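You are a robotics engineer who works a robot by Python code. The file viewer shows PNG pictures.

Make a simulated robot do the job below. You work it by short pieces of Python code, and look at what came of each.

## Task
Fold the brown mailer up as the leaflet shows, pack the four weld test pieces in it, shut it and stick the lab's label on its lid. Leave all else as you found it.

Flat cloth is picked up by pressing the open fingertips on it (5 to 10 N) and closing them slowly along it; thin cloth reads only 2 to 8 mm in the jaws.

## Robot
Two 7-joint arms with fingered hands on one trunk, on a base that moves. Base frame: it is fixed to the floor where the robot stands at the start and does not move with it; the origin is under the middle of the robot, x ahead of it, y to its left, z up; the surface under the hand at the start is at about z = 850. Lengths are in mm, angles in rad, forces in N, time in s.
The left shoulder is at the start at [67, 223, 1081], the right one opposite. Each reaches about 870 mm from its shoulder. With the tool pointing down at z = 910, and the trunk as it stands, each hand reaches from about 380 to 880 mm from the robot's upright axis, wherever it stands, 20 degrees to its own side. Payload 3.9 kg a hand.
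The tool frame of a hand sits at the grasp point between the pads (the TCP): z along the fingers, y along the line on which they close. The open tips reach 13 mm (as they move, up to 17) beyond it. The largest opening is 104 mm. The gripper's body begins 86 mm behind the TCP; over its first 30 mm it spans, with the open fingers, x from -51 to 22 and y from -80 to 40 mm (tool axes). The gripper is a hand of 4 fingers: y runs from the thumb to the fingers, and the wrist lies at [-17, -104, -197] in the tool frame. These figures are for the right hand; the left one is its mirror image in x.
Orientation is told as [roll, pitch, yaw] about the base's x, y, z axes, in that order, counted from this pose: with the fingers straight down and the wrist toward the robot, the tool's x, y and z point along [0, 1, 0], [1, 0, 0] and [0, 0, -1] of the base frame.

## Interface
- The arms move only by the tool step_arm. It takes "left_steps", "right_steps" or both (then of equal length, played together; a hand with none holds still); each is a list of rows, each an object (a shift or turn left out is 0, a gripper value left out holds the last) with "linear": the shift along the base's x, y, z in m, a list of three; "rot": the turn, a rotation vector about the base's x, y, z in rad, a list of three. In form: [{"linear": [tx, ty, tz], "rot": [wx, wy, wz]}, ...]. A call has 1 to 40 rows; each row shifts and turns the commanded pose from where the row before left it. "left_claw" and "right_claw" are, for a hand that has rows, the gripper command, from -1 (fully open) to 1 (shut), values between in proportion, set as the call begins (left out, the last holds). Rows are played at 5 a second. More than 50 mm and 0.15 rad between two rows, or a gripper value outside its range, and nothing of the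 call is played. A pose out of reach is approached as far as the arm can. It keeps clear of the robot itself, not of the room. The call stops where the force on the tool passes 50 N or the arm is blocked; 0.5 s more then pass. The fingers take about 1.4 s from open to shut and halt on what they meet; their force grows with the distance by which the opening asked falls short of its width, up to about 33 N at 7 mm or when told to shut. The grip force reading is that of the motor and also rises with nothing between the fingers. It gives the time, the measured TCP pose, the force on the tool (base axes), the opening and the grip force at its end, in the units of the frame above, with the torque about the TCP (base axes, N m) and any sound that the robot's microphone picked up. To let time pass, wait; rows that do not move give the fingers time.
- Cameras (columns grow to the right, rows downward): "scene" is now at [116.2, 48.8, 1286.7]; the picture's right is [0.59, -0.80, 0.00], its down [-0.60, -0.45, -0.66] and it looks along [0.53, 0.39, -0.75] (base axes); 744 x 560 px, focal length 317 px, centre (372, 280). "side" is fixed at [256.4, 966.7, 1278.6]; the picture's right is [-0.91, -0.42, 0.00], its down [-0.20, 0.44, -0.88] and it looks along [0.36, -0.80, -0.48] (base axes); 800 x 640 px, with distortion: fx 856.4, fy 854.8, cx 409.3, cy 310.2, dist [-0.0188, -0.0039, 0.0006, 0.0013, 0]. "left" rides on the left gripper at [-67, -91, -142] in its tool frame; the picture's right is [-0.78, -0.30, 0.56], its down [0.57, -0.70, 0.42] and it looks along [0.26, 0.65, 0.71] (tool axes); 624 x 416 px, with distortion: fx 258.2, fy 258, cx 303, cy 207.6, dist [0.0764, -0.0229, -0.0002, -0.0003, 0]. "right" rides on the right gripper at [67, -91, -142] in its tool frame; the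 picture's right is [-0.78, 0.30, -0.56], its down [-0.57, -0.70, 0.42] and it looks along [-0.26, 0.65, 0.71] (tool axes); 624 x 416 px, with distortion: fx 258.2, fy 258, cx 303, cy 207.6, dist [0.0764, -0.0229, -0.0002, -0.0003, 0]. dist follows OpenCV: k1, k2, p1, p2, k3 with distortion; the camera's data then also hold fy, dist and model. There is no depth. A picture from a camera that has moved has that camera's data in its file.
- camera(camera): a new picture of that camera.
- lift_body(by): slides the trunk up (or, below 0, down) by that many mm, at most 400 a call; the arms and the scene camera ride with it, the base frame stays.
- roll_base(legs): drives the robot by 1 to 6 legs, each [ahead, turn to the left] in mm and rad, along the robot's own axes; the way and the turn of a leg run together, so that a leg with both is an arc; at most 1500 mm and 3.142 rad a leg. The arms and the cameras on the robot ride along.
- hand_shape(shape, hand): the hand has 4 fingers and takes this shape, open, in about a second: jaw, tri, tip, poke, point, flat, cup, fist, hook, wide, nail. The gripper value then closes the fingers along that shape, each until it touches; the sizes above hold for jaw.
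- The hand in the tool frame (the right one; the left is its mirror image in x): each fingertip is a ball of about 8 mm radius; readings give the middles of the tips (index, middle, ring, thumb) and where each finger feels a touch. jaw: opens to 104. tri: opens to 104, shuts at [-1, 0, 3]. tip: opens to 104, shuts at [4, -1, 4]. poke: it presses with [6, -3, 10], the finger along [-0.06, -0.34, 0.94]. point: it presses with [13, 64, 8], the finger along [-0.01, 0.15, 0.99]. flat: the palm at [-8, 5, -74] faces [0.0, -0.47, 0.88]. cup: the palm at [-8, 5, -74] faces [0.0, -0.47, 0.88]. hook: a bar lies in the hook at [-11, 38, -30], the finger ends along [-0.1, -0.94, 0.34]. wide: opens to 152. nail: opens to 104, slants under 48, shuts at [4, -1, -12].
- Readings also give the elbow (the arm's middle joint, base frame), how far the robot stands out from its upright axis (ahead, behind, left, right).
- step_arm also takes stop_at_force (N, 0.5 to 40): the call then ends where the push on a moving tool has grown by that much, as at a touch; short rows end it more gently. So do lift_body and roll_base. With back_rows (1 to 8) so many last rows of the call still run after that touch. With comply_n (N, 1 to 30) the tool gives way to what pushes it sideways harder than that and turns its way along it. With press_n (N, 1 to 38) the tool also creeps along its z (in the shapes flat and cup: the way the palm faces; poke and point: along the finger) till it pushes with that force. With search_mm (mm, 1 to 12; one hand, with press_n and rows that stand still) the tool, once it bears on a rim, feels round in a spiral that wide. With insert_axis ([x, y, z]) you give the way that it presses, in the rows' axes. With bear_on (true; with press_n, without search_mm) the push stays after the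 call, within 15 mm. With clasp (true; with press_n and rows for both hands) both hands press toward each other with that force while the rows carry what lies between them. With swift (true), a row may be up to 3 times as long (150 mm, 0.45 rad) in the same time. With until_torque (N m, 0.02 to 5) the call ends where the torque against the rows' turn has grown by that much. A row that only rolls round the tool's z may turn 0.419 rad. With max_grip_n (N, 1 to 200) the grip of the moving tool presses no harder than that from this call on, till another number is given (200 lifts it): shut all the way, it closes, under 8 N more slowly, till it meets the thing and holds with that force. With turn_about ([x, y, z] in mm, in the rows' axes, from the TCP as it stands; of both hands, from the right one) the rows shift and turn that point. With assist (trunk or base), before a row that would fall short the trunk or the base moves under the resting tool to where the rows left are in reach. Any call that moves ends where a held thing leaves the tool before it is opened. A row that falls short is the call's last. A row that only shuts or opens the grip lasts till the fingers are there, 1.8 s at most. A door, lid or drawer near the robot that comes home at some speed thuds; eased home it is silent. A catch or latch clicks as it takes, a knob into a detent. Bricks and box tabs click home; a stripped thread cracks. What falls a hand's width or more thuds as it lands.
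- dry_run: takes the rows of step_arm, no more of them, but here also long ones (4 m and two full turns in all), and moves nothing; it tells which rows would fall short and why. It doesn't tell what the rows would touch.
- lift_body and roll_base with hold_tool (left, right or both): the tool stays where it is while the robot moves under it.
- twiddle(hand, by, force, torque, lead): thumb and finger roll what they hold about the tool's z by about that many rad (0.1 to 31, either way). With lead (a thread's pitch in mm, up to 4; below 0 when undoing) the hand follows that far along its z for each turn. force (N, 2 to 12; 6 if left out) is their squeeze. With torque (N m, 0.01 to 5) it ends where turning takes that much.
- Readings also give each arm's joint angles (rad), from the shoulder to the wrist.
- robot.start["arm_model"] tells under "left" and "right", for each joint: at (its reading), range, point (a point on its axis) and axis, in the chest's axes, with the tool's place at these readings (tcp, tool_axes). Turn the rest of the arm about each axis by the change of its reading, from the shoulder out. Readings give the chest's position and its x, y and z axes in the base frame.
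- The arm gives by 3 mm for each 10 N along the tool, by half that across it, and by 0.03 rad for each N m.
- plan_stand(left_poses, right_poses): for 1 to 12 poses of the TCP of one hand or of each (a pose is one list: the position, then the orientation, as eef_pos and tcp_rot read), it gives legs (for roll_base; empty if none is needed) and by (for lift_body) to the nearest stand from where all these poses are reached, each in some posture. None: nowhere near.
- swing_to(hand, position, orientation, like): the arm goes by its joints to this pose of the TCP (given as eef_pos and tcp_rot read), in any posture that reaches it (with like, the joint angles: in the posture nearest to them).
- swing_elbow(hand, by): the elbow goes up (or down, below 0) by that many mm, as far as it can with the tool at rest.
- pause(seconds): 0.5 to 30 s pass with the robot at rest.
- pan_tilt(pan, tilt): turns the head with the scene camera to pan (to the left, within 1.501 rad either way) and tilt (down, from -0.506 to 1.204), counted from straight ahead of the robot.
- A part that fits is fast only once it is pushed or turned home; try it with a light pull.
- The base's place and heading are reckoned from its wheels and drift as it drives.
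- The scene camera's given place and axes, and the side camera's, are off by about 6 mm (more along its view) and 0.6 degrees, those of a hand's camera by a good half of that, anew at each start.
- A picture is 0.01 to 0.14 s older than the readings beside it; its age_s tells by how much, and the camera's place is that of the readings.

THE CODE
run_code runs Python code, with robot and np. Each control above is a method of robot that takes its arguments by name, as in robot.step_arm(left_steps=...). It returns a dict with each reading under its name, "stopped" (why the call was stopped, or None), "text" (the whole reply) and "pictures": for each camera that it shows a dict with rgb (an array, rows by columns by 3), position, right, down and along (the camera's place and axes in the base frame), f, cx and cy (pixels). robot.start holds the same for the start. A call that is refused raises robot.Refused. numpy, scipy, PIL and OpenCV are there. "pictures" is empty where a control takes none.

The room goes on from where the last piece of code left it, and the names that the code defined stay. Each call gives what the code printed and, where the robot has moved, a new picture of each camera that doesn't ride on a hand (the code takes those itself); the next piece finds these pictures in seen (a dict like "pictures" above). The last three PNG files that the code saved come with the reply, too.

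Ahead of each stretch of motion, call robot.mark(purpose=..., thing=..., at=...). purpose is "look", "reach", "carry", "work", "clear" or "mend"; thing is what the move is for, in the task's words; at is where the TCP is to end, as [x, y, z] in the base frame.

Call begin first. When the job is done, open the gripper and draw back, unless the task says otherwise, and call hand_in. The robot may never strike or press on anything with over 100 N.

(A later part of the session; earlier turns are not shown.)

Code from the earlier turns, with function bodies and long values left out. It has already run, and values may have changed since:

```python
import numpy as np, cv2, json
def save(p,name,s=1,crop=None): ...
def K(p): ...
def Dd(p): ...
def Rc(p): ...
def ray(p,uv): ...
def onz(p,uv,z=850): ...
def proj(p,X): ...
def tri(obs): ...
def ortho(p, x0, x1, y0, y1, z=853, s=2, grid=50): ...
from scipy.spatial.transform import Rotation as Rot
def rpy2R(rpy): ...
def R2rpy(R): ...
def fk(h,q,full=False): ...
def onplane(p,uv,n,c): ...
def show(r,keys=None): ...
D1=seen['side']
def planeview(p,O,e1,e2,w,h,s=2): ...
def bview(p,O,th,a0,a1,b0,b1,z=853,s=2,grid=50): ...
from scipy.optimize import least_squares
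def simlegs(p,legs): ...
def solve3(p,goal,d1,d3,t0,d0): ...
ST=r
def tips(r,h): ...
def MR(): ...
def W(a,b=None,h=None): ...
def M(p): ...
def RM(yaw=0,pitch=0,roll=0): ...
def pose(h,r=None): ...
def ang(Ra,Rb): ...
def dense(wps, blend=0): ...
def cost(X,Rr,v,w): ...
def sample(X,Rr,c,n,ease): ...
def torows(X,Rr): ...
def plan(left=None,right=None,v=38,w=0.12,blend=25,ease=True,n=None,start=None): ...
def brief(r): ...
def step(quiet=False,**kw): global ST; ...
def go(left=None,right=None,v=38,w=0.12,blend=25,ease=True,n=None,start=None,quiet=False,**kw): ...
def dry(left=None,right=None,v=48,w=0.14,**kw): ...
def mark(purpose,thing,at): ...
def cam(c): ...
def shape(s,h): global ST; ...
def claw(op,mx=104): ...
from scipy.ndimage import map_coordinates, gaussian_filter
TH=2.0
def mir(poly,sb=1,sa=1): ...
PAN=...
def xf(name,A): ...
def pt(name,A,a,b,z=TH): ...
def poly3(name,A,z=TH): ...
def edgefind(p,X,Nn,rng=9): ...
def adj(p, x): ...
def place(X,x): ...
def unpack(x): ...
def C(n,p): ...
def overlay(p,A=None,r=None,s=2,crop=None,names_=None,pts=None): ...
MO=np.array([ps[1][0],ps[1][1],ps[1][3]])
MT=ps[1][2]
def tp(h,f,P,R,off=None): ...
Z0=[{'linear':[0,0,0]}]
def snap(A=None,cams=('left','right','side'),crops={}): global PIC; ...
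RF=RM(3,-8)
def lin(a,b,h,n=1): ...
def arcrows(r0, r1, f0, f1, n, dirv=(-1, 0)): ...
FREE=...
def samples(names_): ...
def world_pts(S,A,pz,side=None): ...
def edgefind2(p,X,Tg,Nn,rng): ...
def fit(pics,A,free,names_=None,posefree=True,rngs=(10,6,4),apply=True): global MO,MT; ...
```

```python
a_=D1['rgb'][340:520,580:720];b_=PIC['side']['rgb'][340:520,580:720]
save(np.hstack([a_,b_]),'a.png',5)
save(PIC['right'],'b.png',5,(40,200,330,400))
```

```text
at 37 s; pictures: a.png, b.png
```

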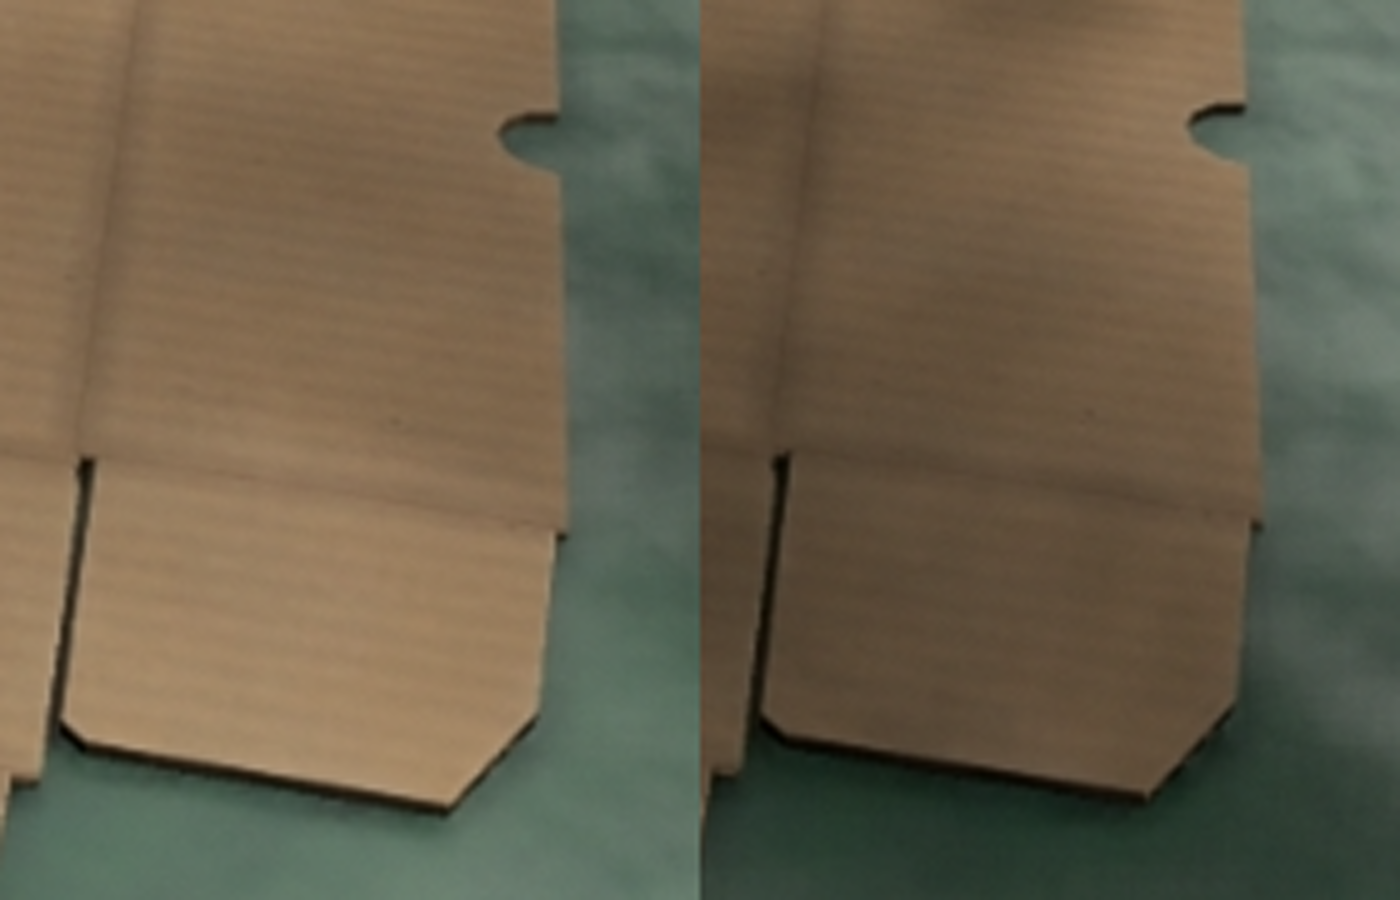

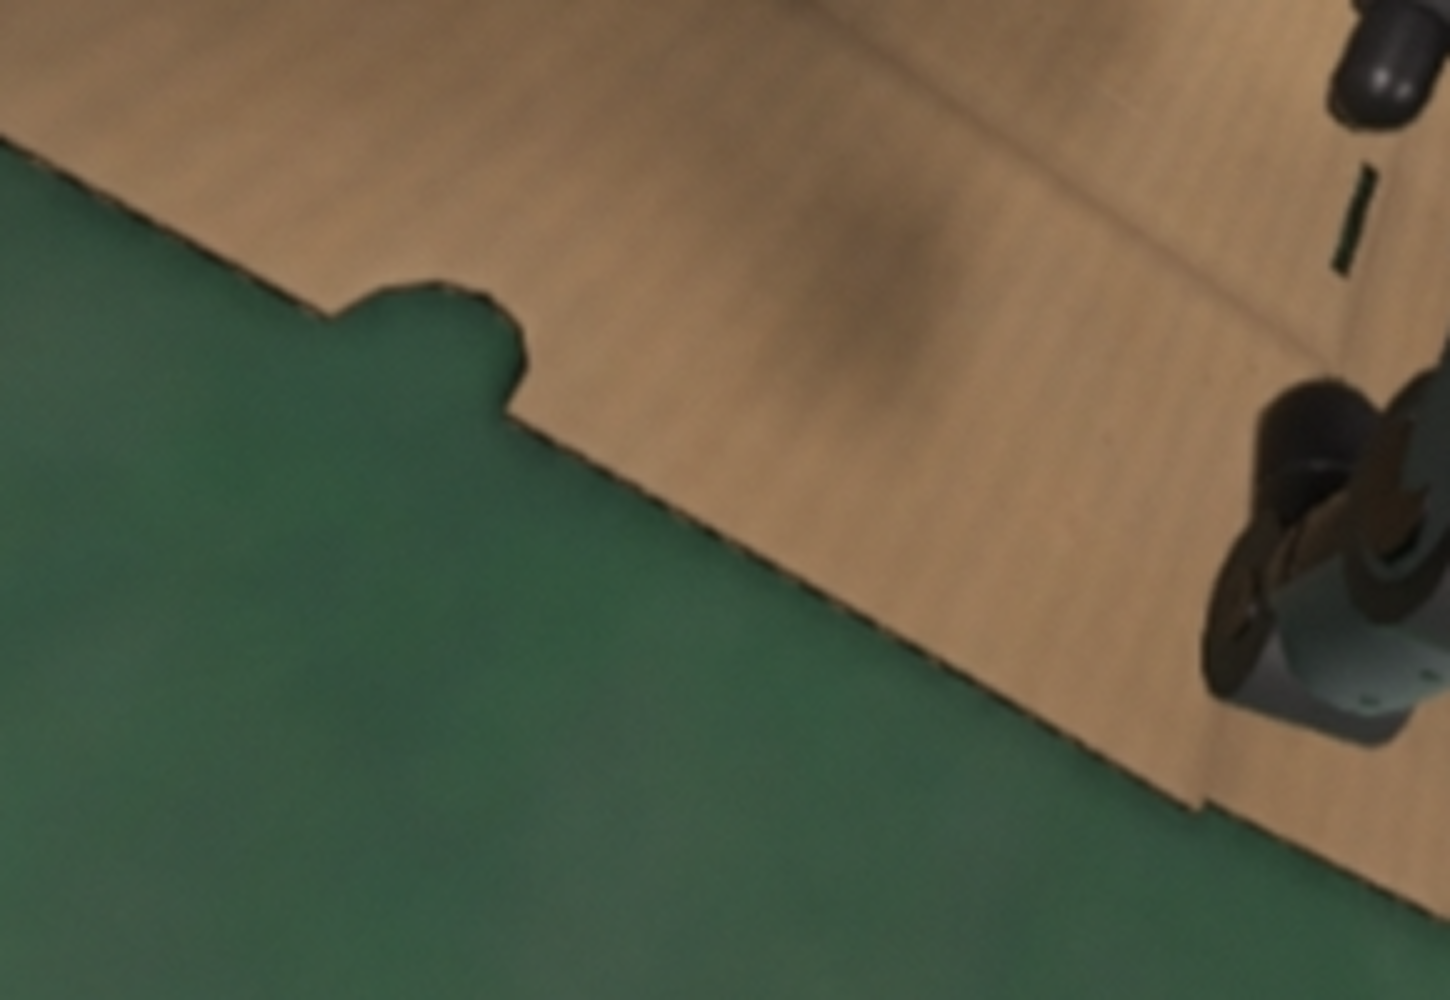

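```python
def rot(axis_m,deg,n=1): return [{'rot':[float(x) for x in MR()@np.array(axis_m,float)*np.radians(deg)/n]} for _ in range(n)]
mark('mend','front wall of the brown mailer',tp('right','thumb',(-166,-32,11),RF)[0])
go(right=[tp('right','thumb',(-168,-45,35),RF),tp('right','thumb',(-167,-32,11.5),RF)],v=20,quiet=True)
step(left_steps=rot((-1,0,0),1.6,2)+Z0*2,press_n=22,bear_on=True,quiet=True)
step(right_steps=Z0*4+lin(1.5,0,0,6)+Z0*2,press_n=2.5,insert_axis=[0,0,-1])
snap(crops={'left':(380,40,580,190),'side':(620,280,780,400)},cams=('left','side'))
```

```text
stopped: None | t 42.7 | chest z 1230.3
left M [-4.8 36.1 13.1] ypr [-90.5  -2.1   1.1] F [ 2.1  0.1 20.2] T [-0.41, -0.18, 0.02] op 97.0 g 0.0 jaw
    tips [[-17.6, -23.2, 12.4], [6.3, -23.7, 11.3], [29.7, -23.9, 16.3], [-4.2, 95.4, 9.4]] q [0.63, 0.57, -0.66, 1.6, 1.32, -1.24, -0.83]
right M [-130.   -29.3    0.5] ypr [ 2.3 -7.8  0.2] F [-8.6 -0.6  2.3] T [-0.01, 0.07, -0.02] op 40.9 g 0.1 nail
    tips [[-105.0, -18.6, 16.3], [-138.8, -41.3, 45.7], [-143.3, -60.1, 52.9], [-160.5, -31.0, 8.7]] q [1.74, 0.56, -2.04, 2.05, -2.57, 1.15, -0.91]
  * left_mean force [1.62, 0.59, 20.39]
  * left_still pressing with 22
  * left_touch [None, [7.1, 62.7, 12.2], None, [0.2, -60.9, 7.1]]
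  * right_mean force [-6.91, -1.52, 3.41]
  * right_touch [None, None, None, [-2.8, -25.8, -5.3]]
  * right joints allow a turn about the tool's z of [1.92, -2.793]
at 43 s; pictures: scene, side, left.png, side.png
```

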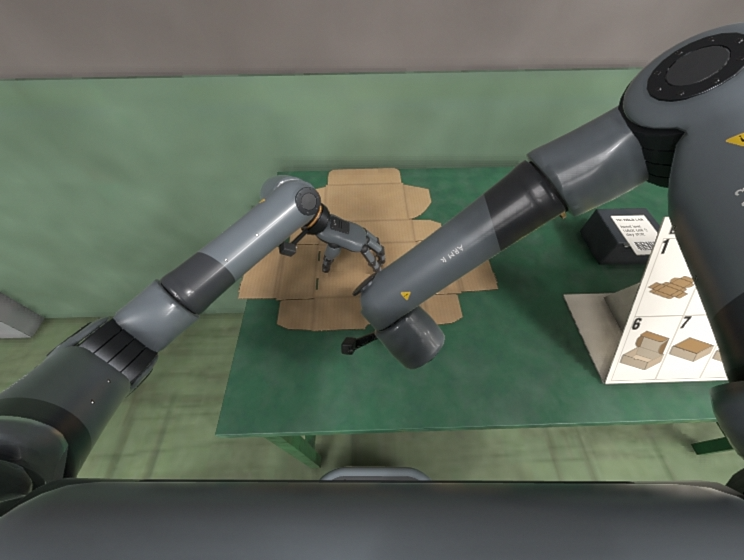

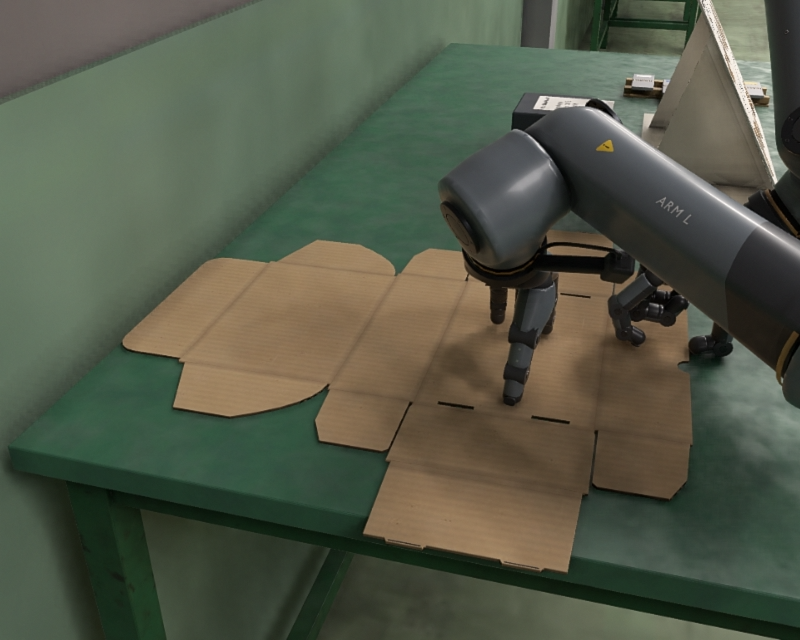

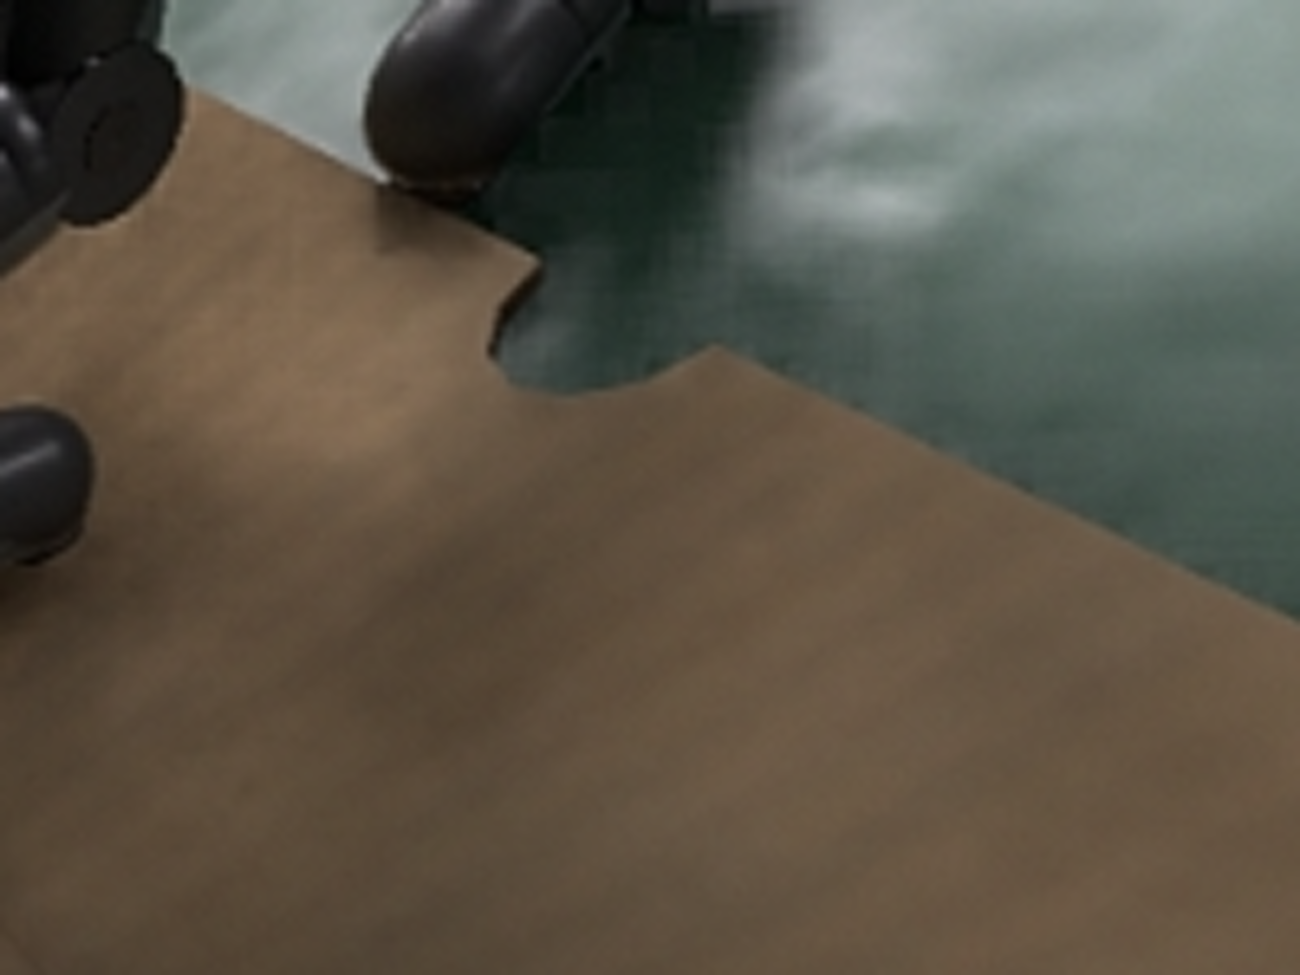

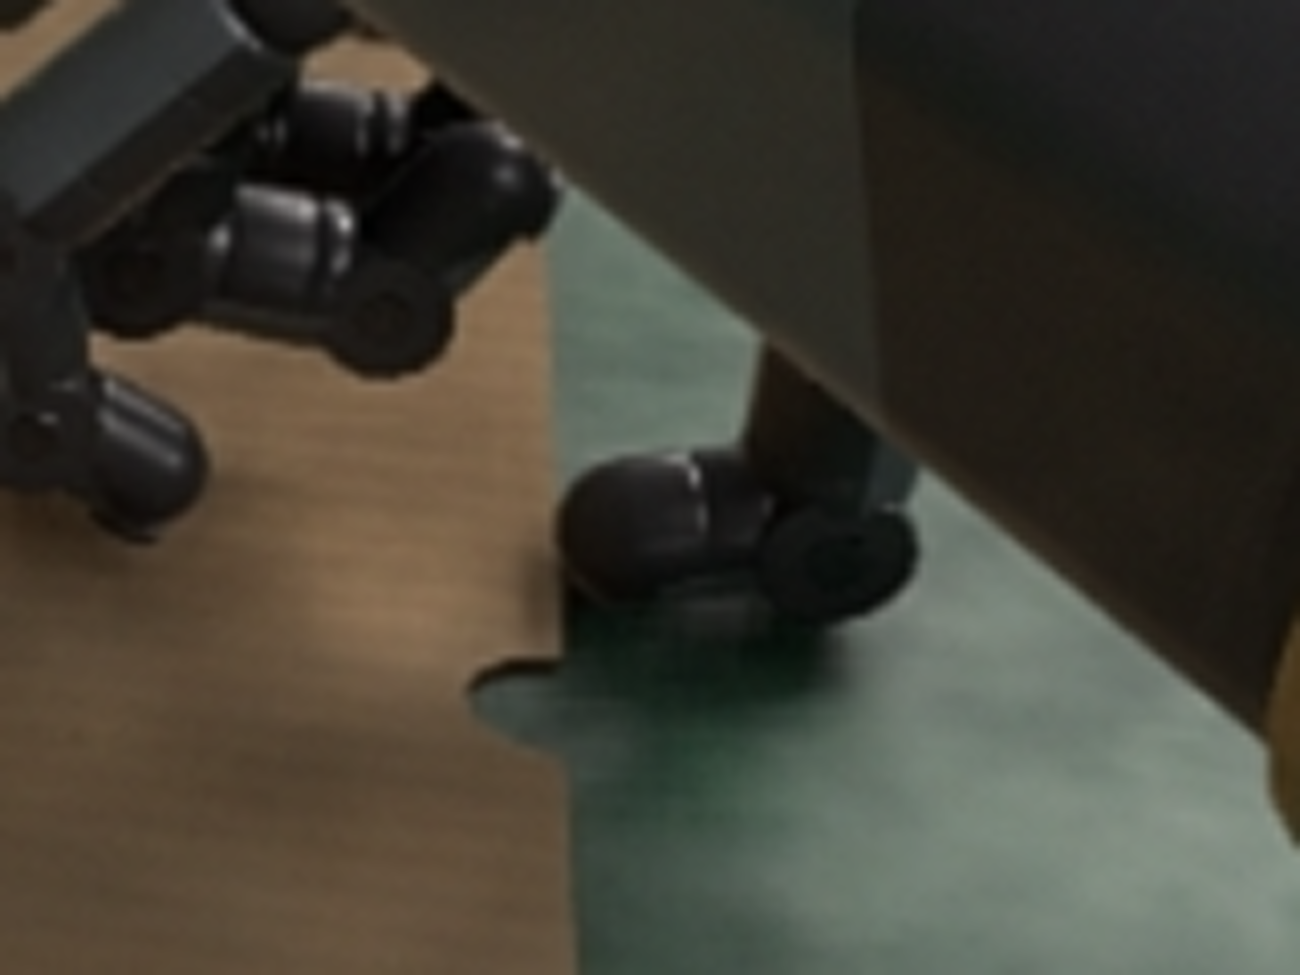

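```python
mark('work','front wall of the brown mailer',W(-120,-30,30))
step(right_steps=arcrows(77.5,76.0,0,22,9)+Z0*2)
snap(crops={'left':(360,0,600,190),'side':(600,260,780,400)},cams=('left','side'))
```

```text
stopped: None | t 46.7 | chest z 1229.8
left M [-5.6 35.7 12.6] ypr [-90.5  -1.7   1. ] F [ 0.4  0.9 22.2] T [-0.26, -0.12, 0.06] op 93.4 g 0.0 jaw
    tips [[-18.4, -23.7, 11.6], [5.6, -24.4, 11.7], [29.0, -24.4, 15.3], [-6.0, 94.8, 10.9]] q [0.63, 0.57, -0.66, 1.6, 1.31, -1.25, -0.83]
right M [-118.3  -31.3   28.3] ypr [ 2.3 -7.9  0.2] F [-0.5 -0.   0.4] T [0.02, -0.01, -0.02] op 40.1 g 0.1 nail
    tips [[-93.2, -20.5, 44.1], [-127.1, -43.2, 73.5], [-131.6, -62.0, 80.7], [-147.8, -30.8, 38.1]] q [1.8, 0.62, -2.02, 2.08, -2.5, 1.12, -0.96]
  * left_mean force [0.86, 1.43, 22.99]
  * left_still pressing with 22
  * left_touch [None, [7.9, 62.8, 12.1], None, [-3.9, -67.0, 7.3]]
  * right_mean force [0.26, 0.17, 0.09]
  * right joints allow a turn about the tool's z of [1.745, -2.793]
at 48 s; pictures: scene, side, left.png, side.png
```

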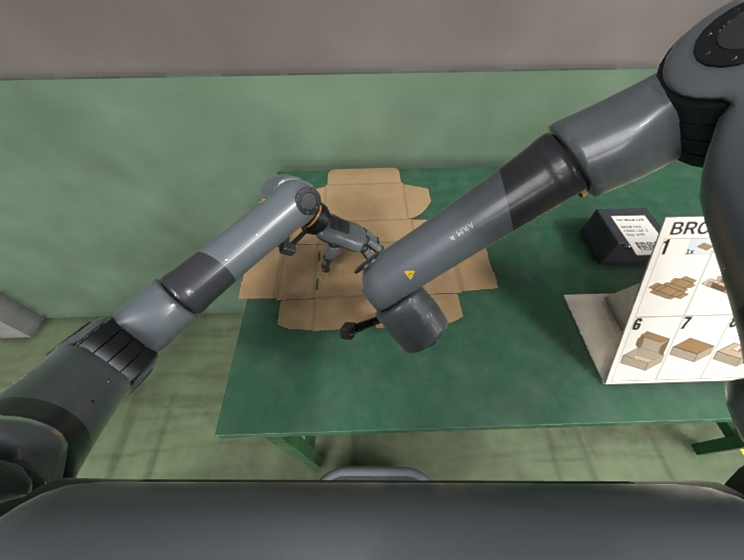

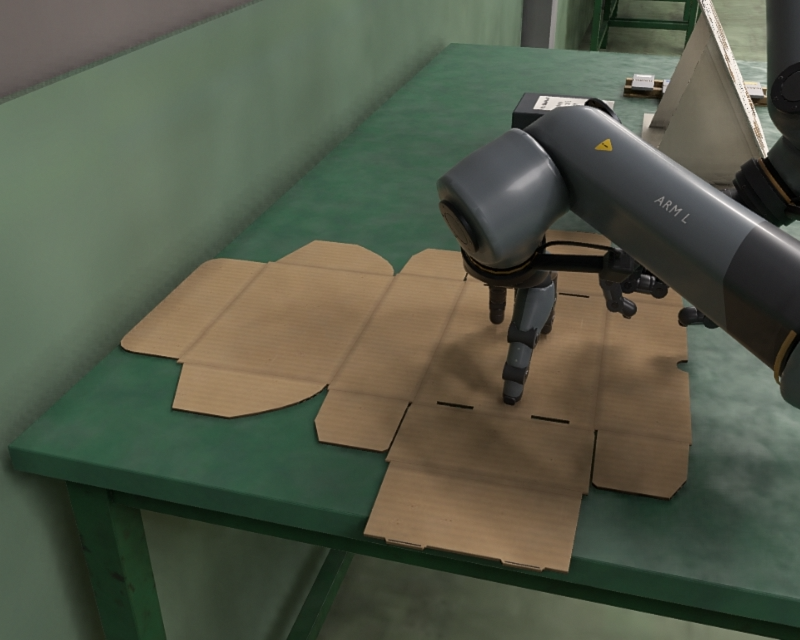

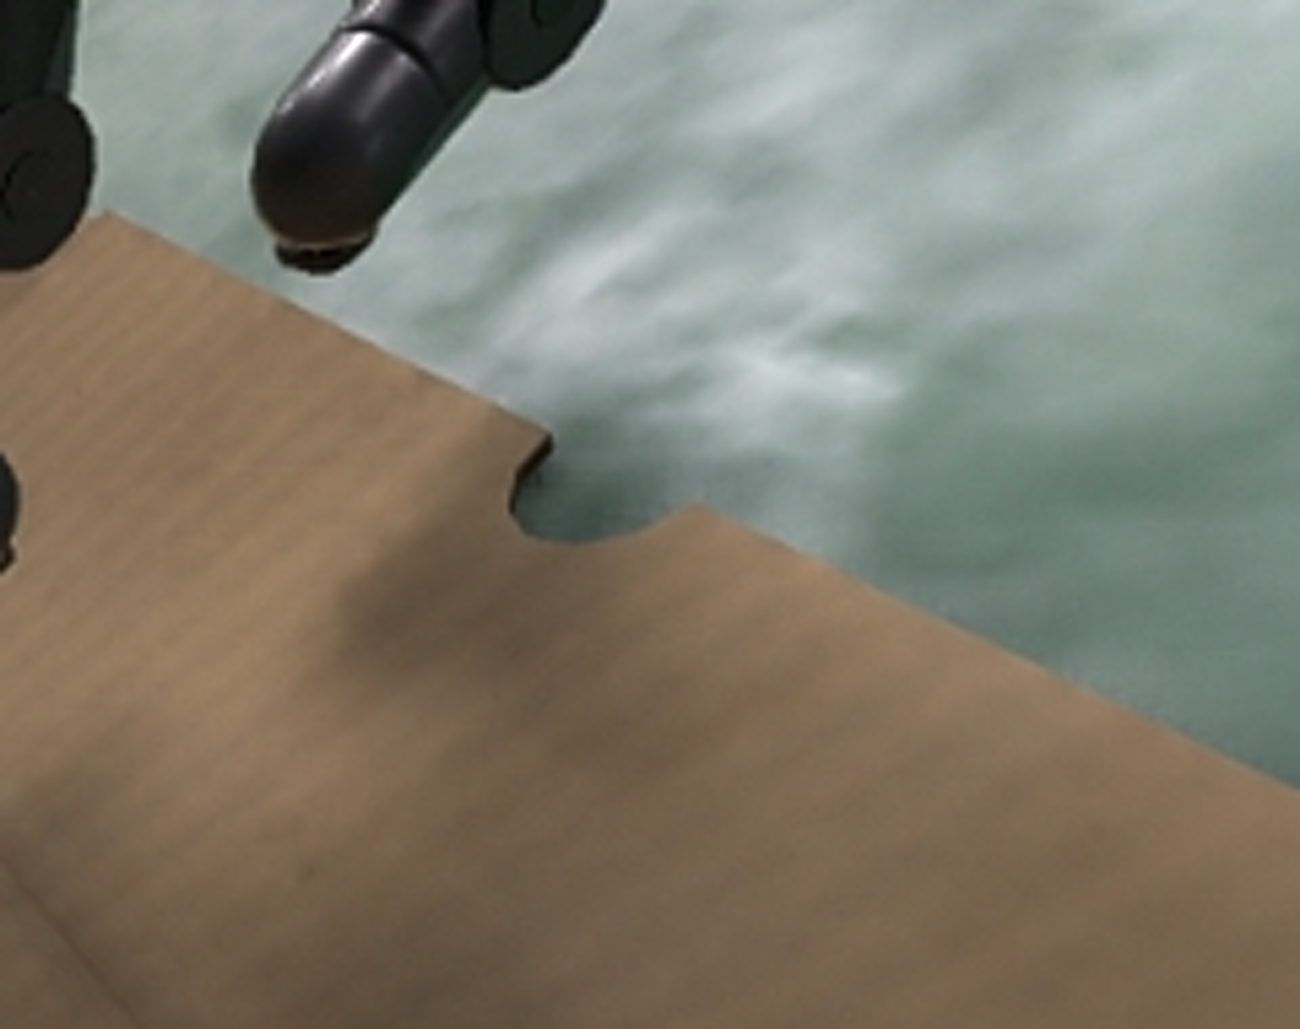

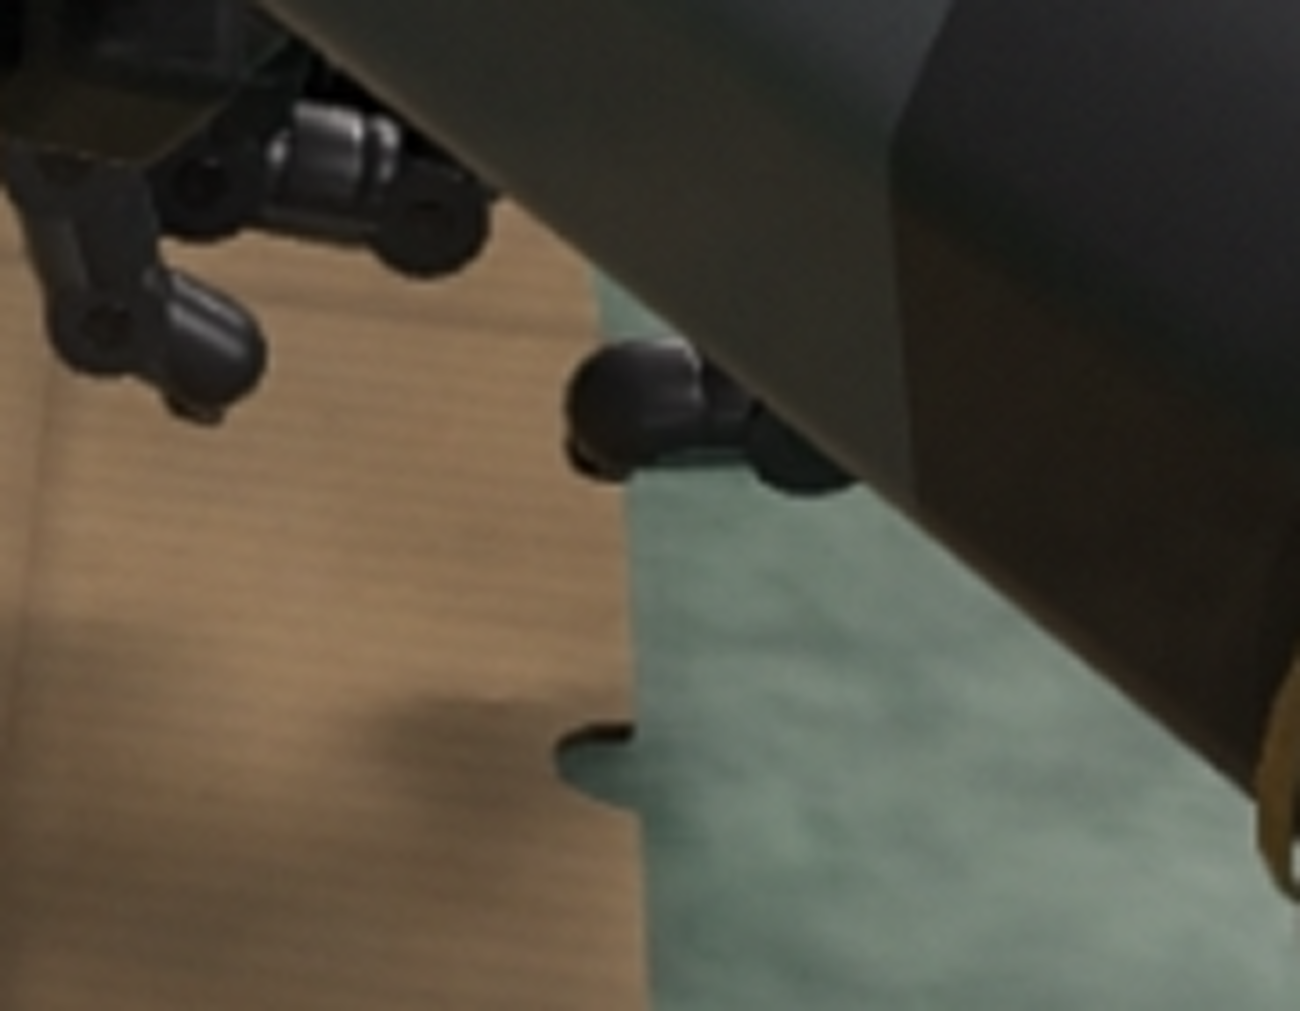

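```python
AN=fit([PIC['side']],{},[],[k for k in FREE if k[0]!='o'])
pS=C('side',D1)
edge=M(onz(pS,[(12,450),(200,486),(620,564),(790,597)],MO[2]));print('table left edge',edge)
TAB=(MO.copy(),MT)
mark('mend','brown mailer',W(-60,-40,110))
go(left=[(W(-6,40,60),None),(W(-20,190,120),RM(-90,-20))],right=[(W(-90,-30,90),RM(25,-10))],left_claw=-1,quiet=True)
shape('point','right');shape('point','left');brief(ST)
print(ST['left_fingertips'],ST['right_fingertips'])
snap(cams=('left','right'))
```

```text
shift [ 1.1 -0.1] turn 0.31 {} [(198, 0.42)]
table left edge [[ 370.5  263.3    0. ]
 [ 205.   264.5    0. ]
 [-104.1  265.8    0. ]
 [-211.5  268.     0. ]]
stopped: None | t 53.9 | chest z 1229.8
left M [-22.6 191.8 106.3] ypr [-90.4 -19.   -0.7] F [-0.2 -0.3  1. ] T [0.0, -0.01, 0.02] op 0.0 g 0.0 point
    tips [[-34.9, 132.5, 125.5], [-11.0, 216.3, 151.4], [8.1, 219.6, 157.4], [-43.8, 169.7, 143.0]] q [0.4, 0.84, -0.18, 1.68, 1.82, -1.46, -1.09]
right M [-89.7 -29.5  89.8] ypr [25.2 -9.8 -0.2] F [0.3 0.5 0. ] T [-0.02, -0.01, 0.01] op 0.0 g 0.0 point
    tips [[-39.3, 9.6, 101.2], [-99.8, -46.1, 143.9], [-95.6, -64.6, 148.1], [-74.3, -2.8, 120.8]] q [2.01, 0.83, -2.12, 2.15, -2.59, 0.69, -1.22]
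[[-11.8, 62.4, 1.3], [10.8, -8.6, -50.8], [29.8, -9.9, -57.8], [-21.4, 33.0, -27.1]] [[13.9, 63.3, -0.7], [-10.9, -6.8, -56.0], [-29.5, -10.1, -60.8], [17.5, 30.2, -26.3]]
at 54 s; pictures: scene, side, left.png, right.png
```

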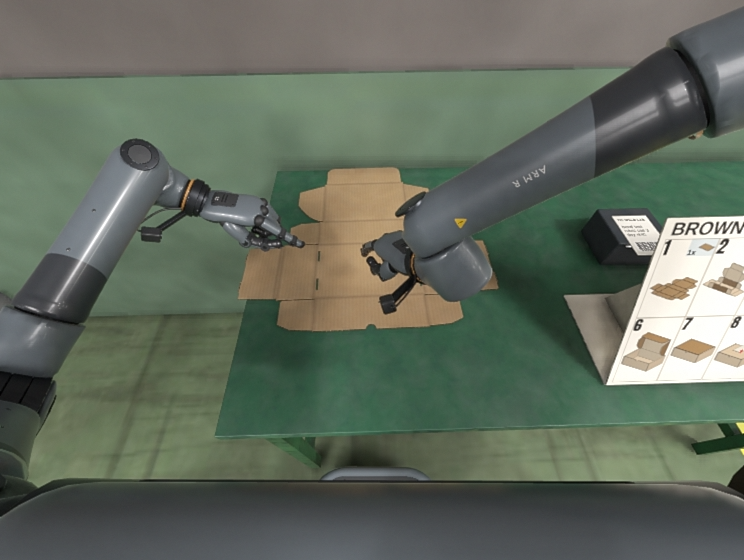

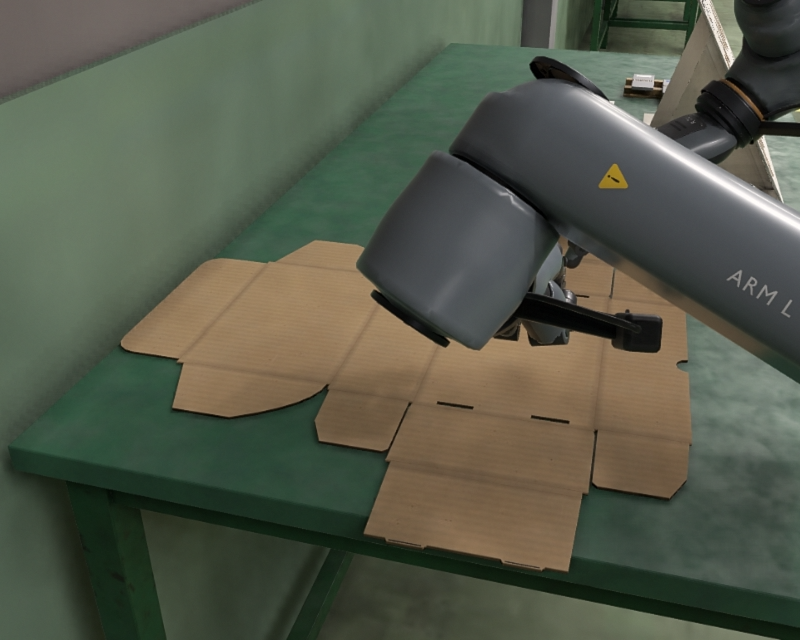

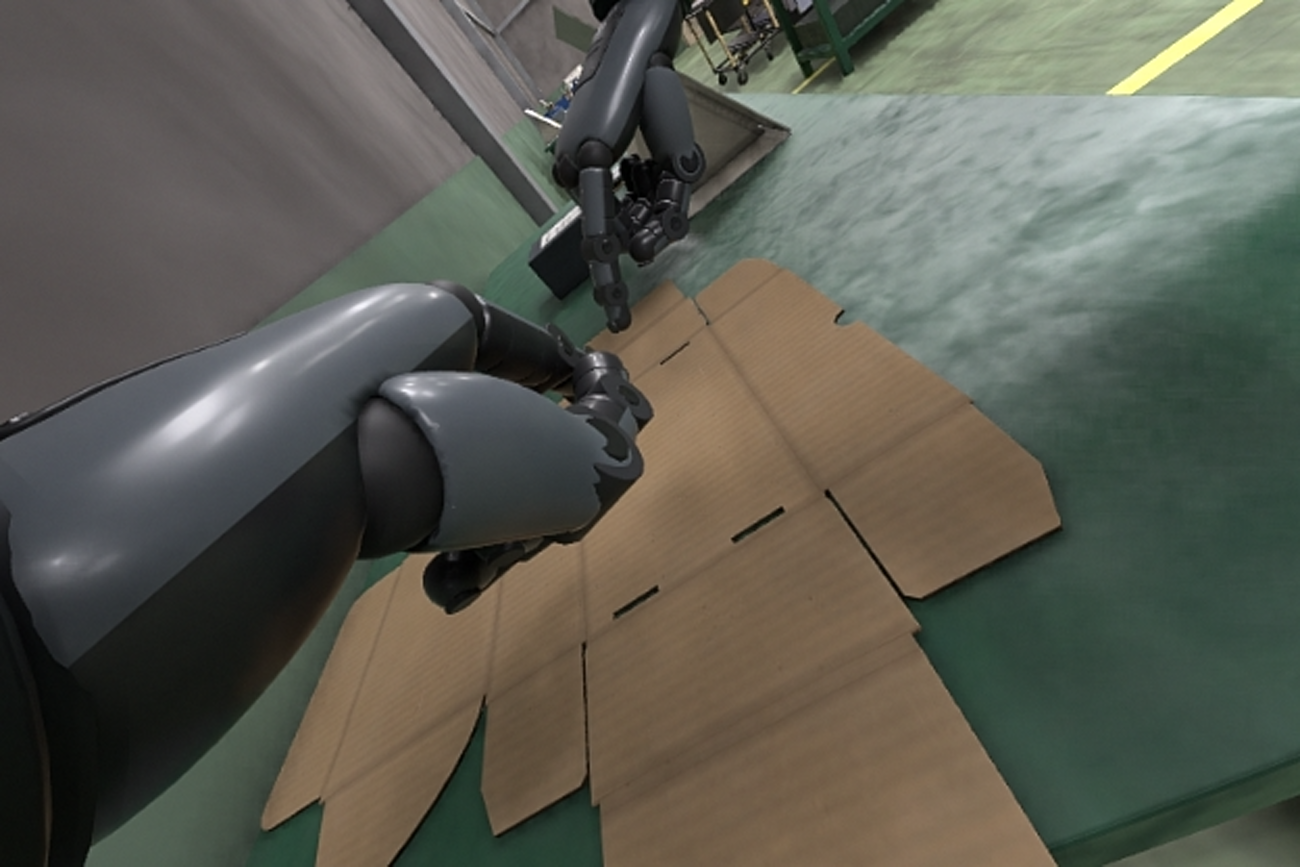

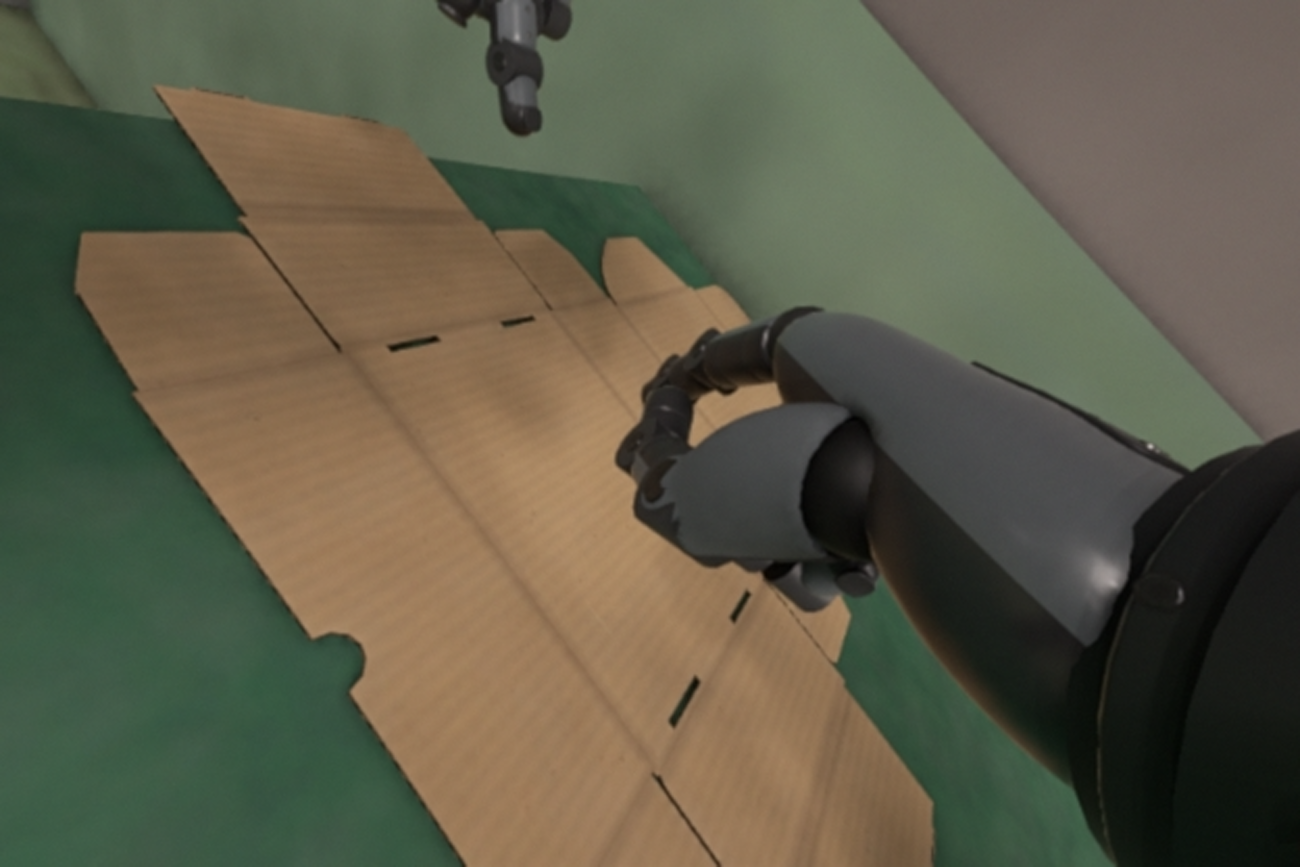

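```python
def chain(pts):
    out=[]
    for (p,r),(q,s) in zip(pts[:-1],pts[1:]):
        p=np.array(p,float);q=np.array(q,float);k=max(2,int(np.linalg.norm(q-p)/(0.6*min(r,s)))+1)
        for f in np.linspace(0,1,k): out.append([*(p*(1-f)+q*f),r*(1-f)+s*f])
    return np.array(out)
MCP={'index':(12,37,-88),'middle':(-11,39,-90),'ring':(-33,36,-92)}
BODY={'palm':np.vstack([chain([(MCP[k],13),((MCP[k][0]*.6-7,-55,-138),19)]) for k in MCP]),
      'wrist':chain([((-17,-66,-147),36),((-17,-104,-197),45)]),
      'cam':np.vstack([chain([((10,-75,-150),8),((70,-98,-150),8)]),[[72,-100,-152,22]]])}
CURL={'middle':chain([(MCP['middle'],11),((-11,36,-43),11),((-11,9,-41),9.5),((-11,-7,-54),8)]),
      'ring':chain([(MCP['ring'],11),((-32,33,-47),11),((-30,7,-46),9.5),((-30,-10,-59),8)])}
HM={'point':{**BODY,**CURL,'index':chain([(MCP['index'],11),((13,55,-43),10.5),((13,61,-17),9),((13,63,-8),7.7)]),'tip':np.array([[13,63.5,0.5,7.7]]),
     'thumb':chain([((8,-38,-115),19),((14,-18,-62),14),((17,4,-35),11),((19,31,-27),9)])}}
def jawmodel(op,curl=False):
    y=op/2+8;d=dict(BODY);f=op/104
    for k,x0,x1,z in(('index',7,12,3),('middle',-11,-11,4),('ring',-30,-35,0)):
        x=x0+(x1-x0)*f
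        d[k]=chain([(MCP[k],11),(((x+MCP[k][0])/2,28+27*f,-42+z-3),10.5),((x,y+2-4*f,z-18),9),((x,y,z),7.7)])
    if curl: d.update(CURL)
    d['thumb']=chain([((5,-42,-115),19),((3,-28-30*f,-55),13),((1,-y-4+4*f,-22),10.5),((0,-y,2),8.8)])
    return d
HM['jaw']=jawmodel(104)
def spheres(h,P,R,model):
    md=HM[model] if isinstance(model,str) else model;sg=np.array([-1 if h=='left' else 1,1,1])
    return {k:np.c_[(v[:,:3]*sg)@R.T+P,v[:,3]] for k,v in md.items()}
def chest(r=None):
    r=r or ST;return np.array(r['chest position']),np.array(r['chest axes']).T
def armsph(h,q,ch=None):
    c,Rc_=ch or chest();P,Rt,pts,ax=fk(h,q,True);pts=pts@Rc_.T+c;ax=ax@Rc_.T
    return {'upper':chain([(pts[1],60),(pts[3],55)]),'fore':chain([(pts[3],55),(pts[4],50),(pts[5],45)])}
def drawsph(im,p,S,s,crop=None,col=(0,255,255)):
    mask=np.zeros(im.shape[:2],np.uint8);x0,y0=(crop or (0,0))[:2]
    for v in S.values():
        for X in v:
            d=X[:3]-p['position'];z=d@p['along']
            if z/np.linalg.norm(d)<0.5 or z<40: continue
            c=(proj(p,X[:3])[0]-[x0,y0]+.5)*s;cv2.circle(mask,(int(c[0]),int(c[1])),int(X[3]*p['f']*s/z),255,-1)
    cs_,_=cv2.findContours(mask,cv2.RETR_LIST,cv2.CHAIN_APPROX_NONE);cv2.drawContours(im,cs_,-1,col,1);return im
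sc=C('scene',cam('scene'));sd=C('side',cam('side'))
for nm,p,s,cr in(('a',PIC['left'],5,(200,0,420,200)),('b',sc,3,(0,60,520,400)),('c',sd,1.6,None)):
    im=overlay(p,None,None,s=s,crop=cr)
    for h in('left','right'):
        if nm=='a' and h=='left': continue
        drawsph(im,p,spheres(h,*pose(h),'point'),s,cr)
        if nm!='a': drawsph(im,p,armsph(h,ST[h+'_joint angles']),s,cr,(255,255,0))
    save(im,nm+'.png')
for h in('left','right'):
    c,Rc_=chest();P,Rt=fk(h,ST[h+'_joint angles']);print(h,Rc_@P+c-pose(h)[0])
```

```text
left [0.4 0.8 0.5]
right [-0.8  0.7  1.3]
at 54 s; pictures: a.png, b.png, c.png
```

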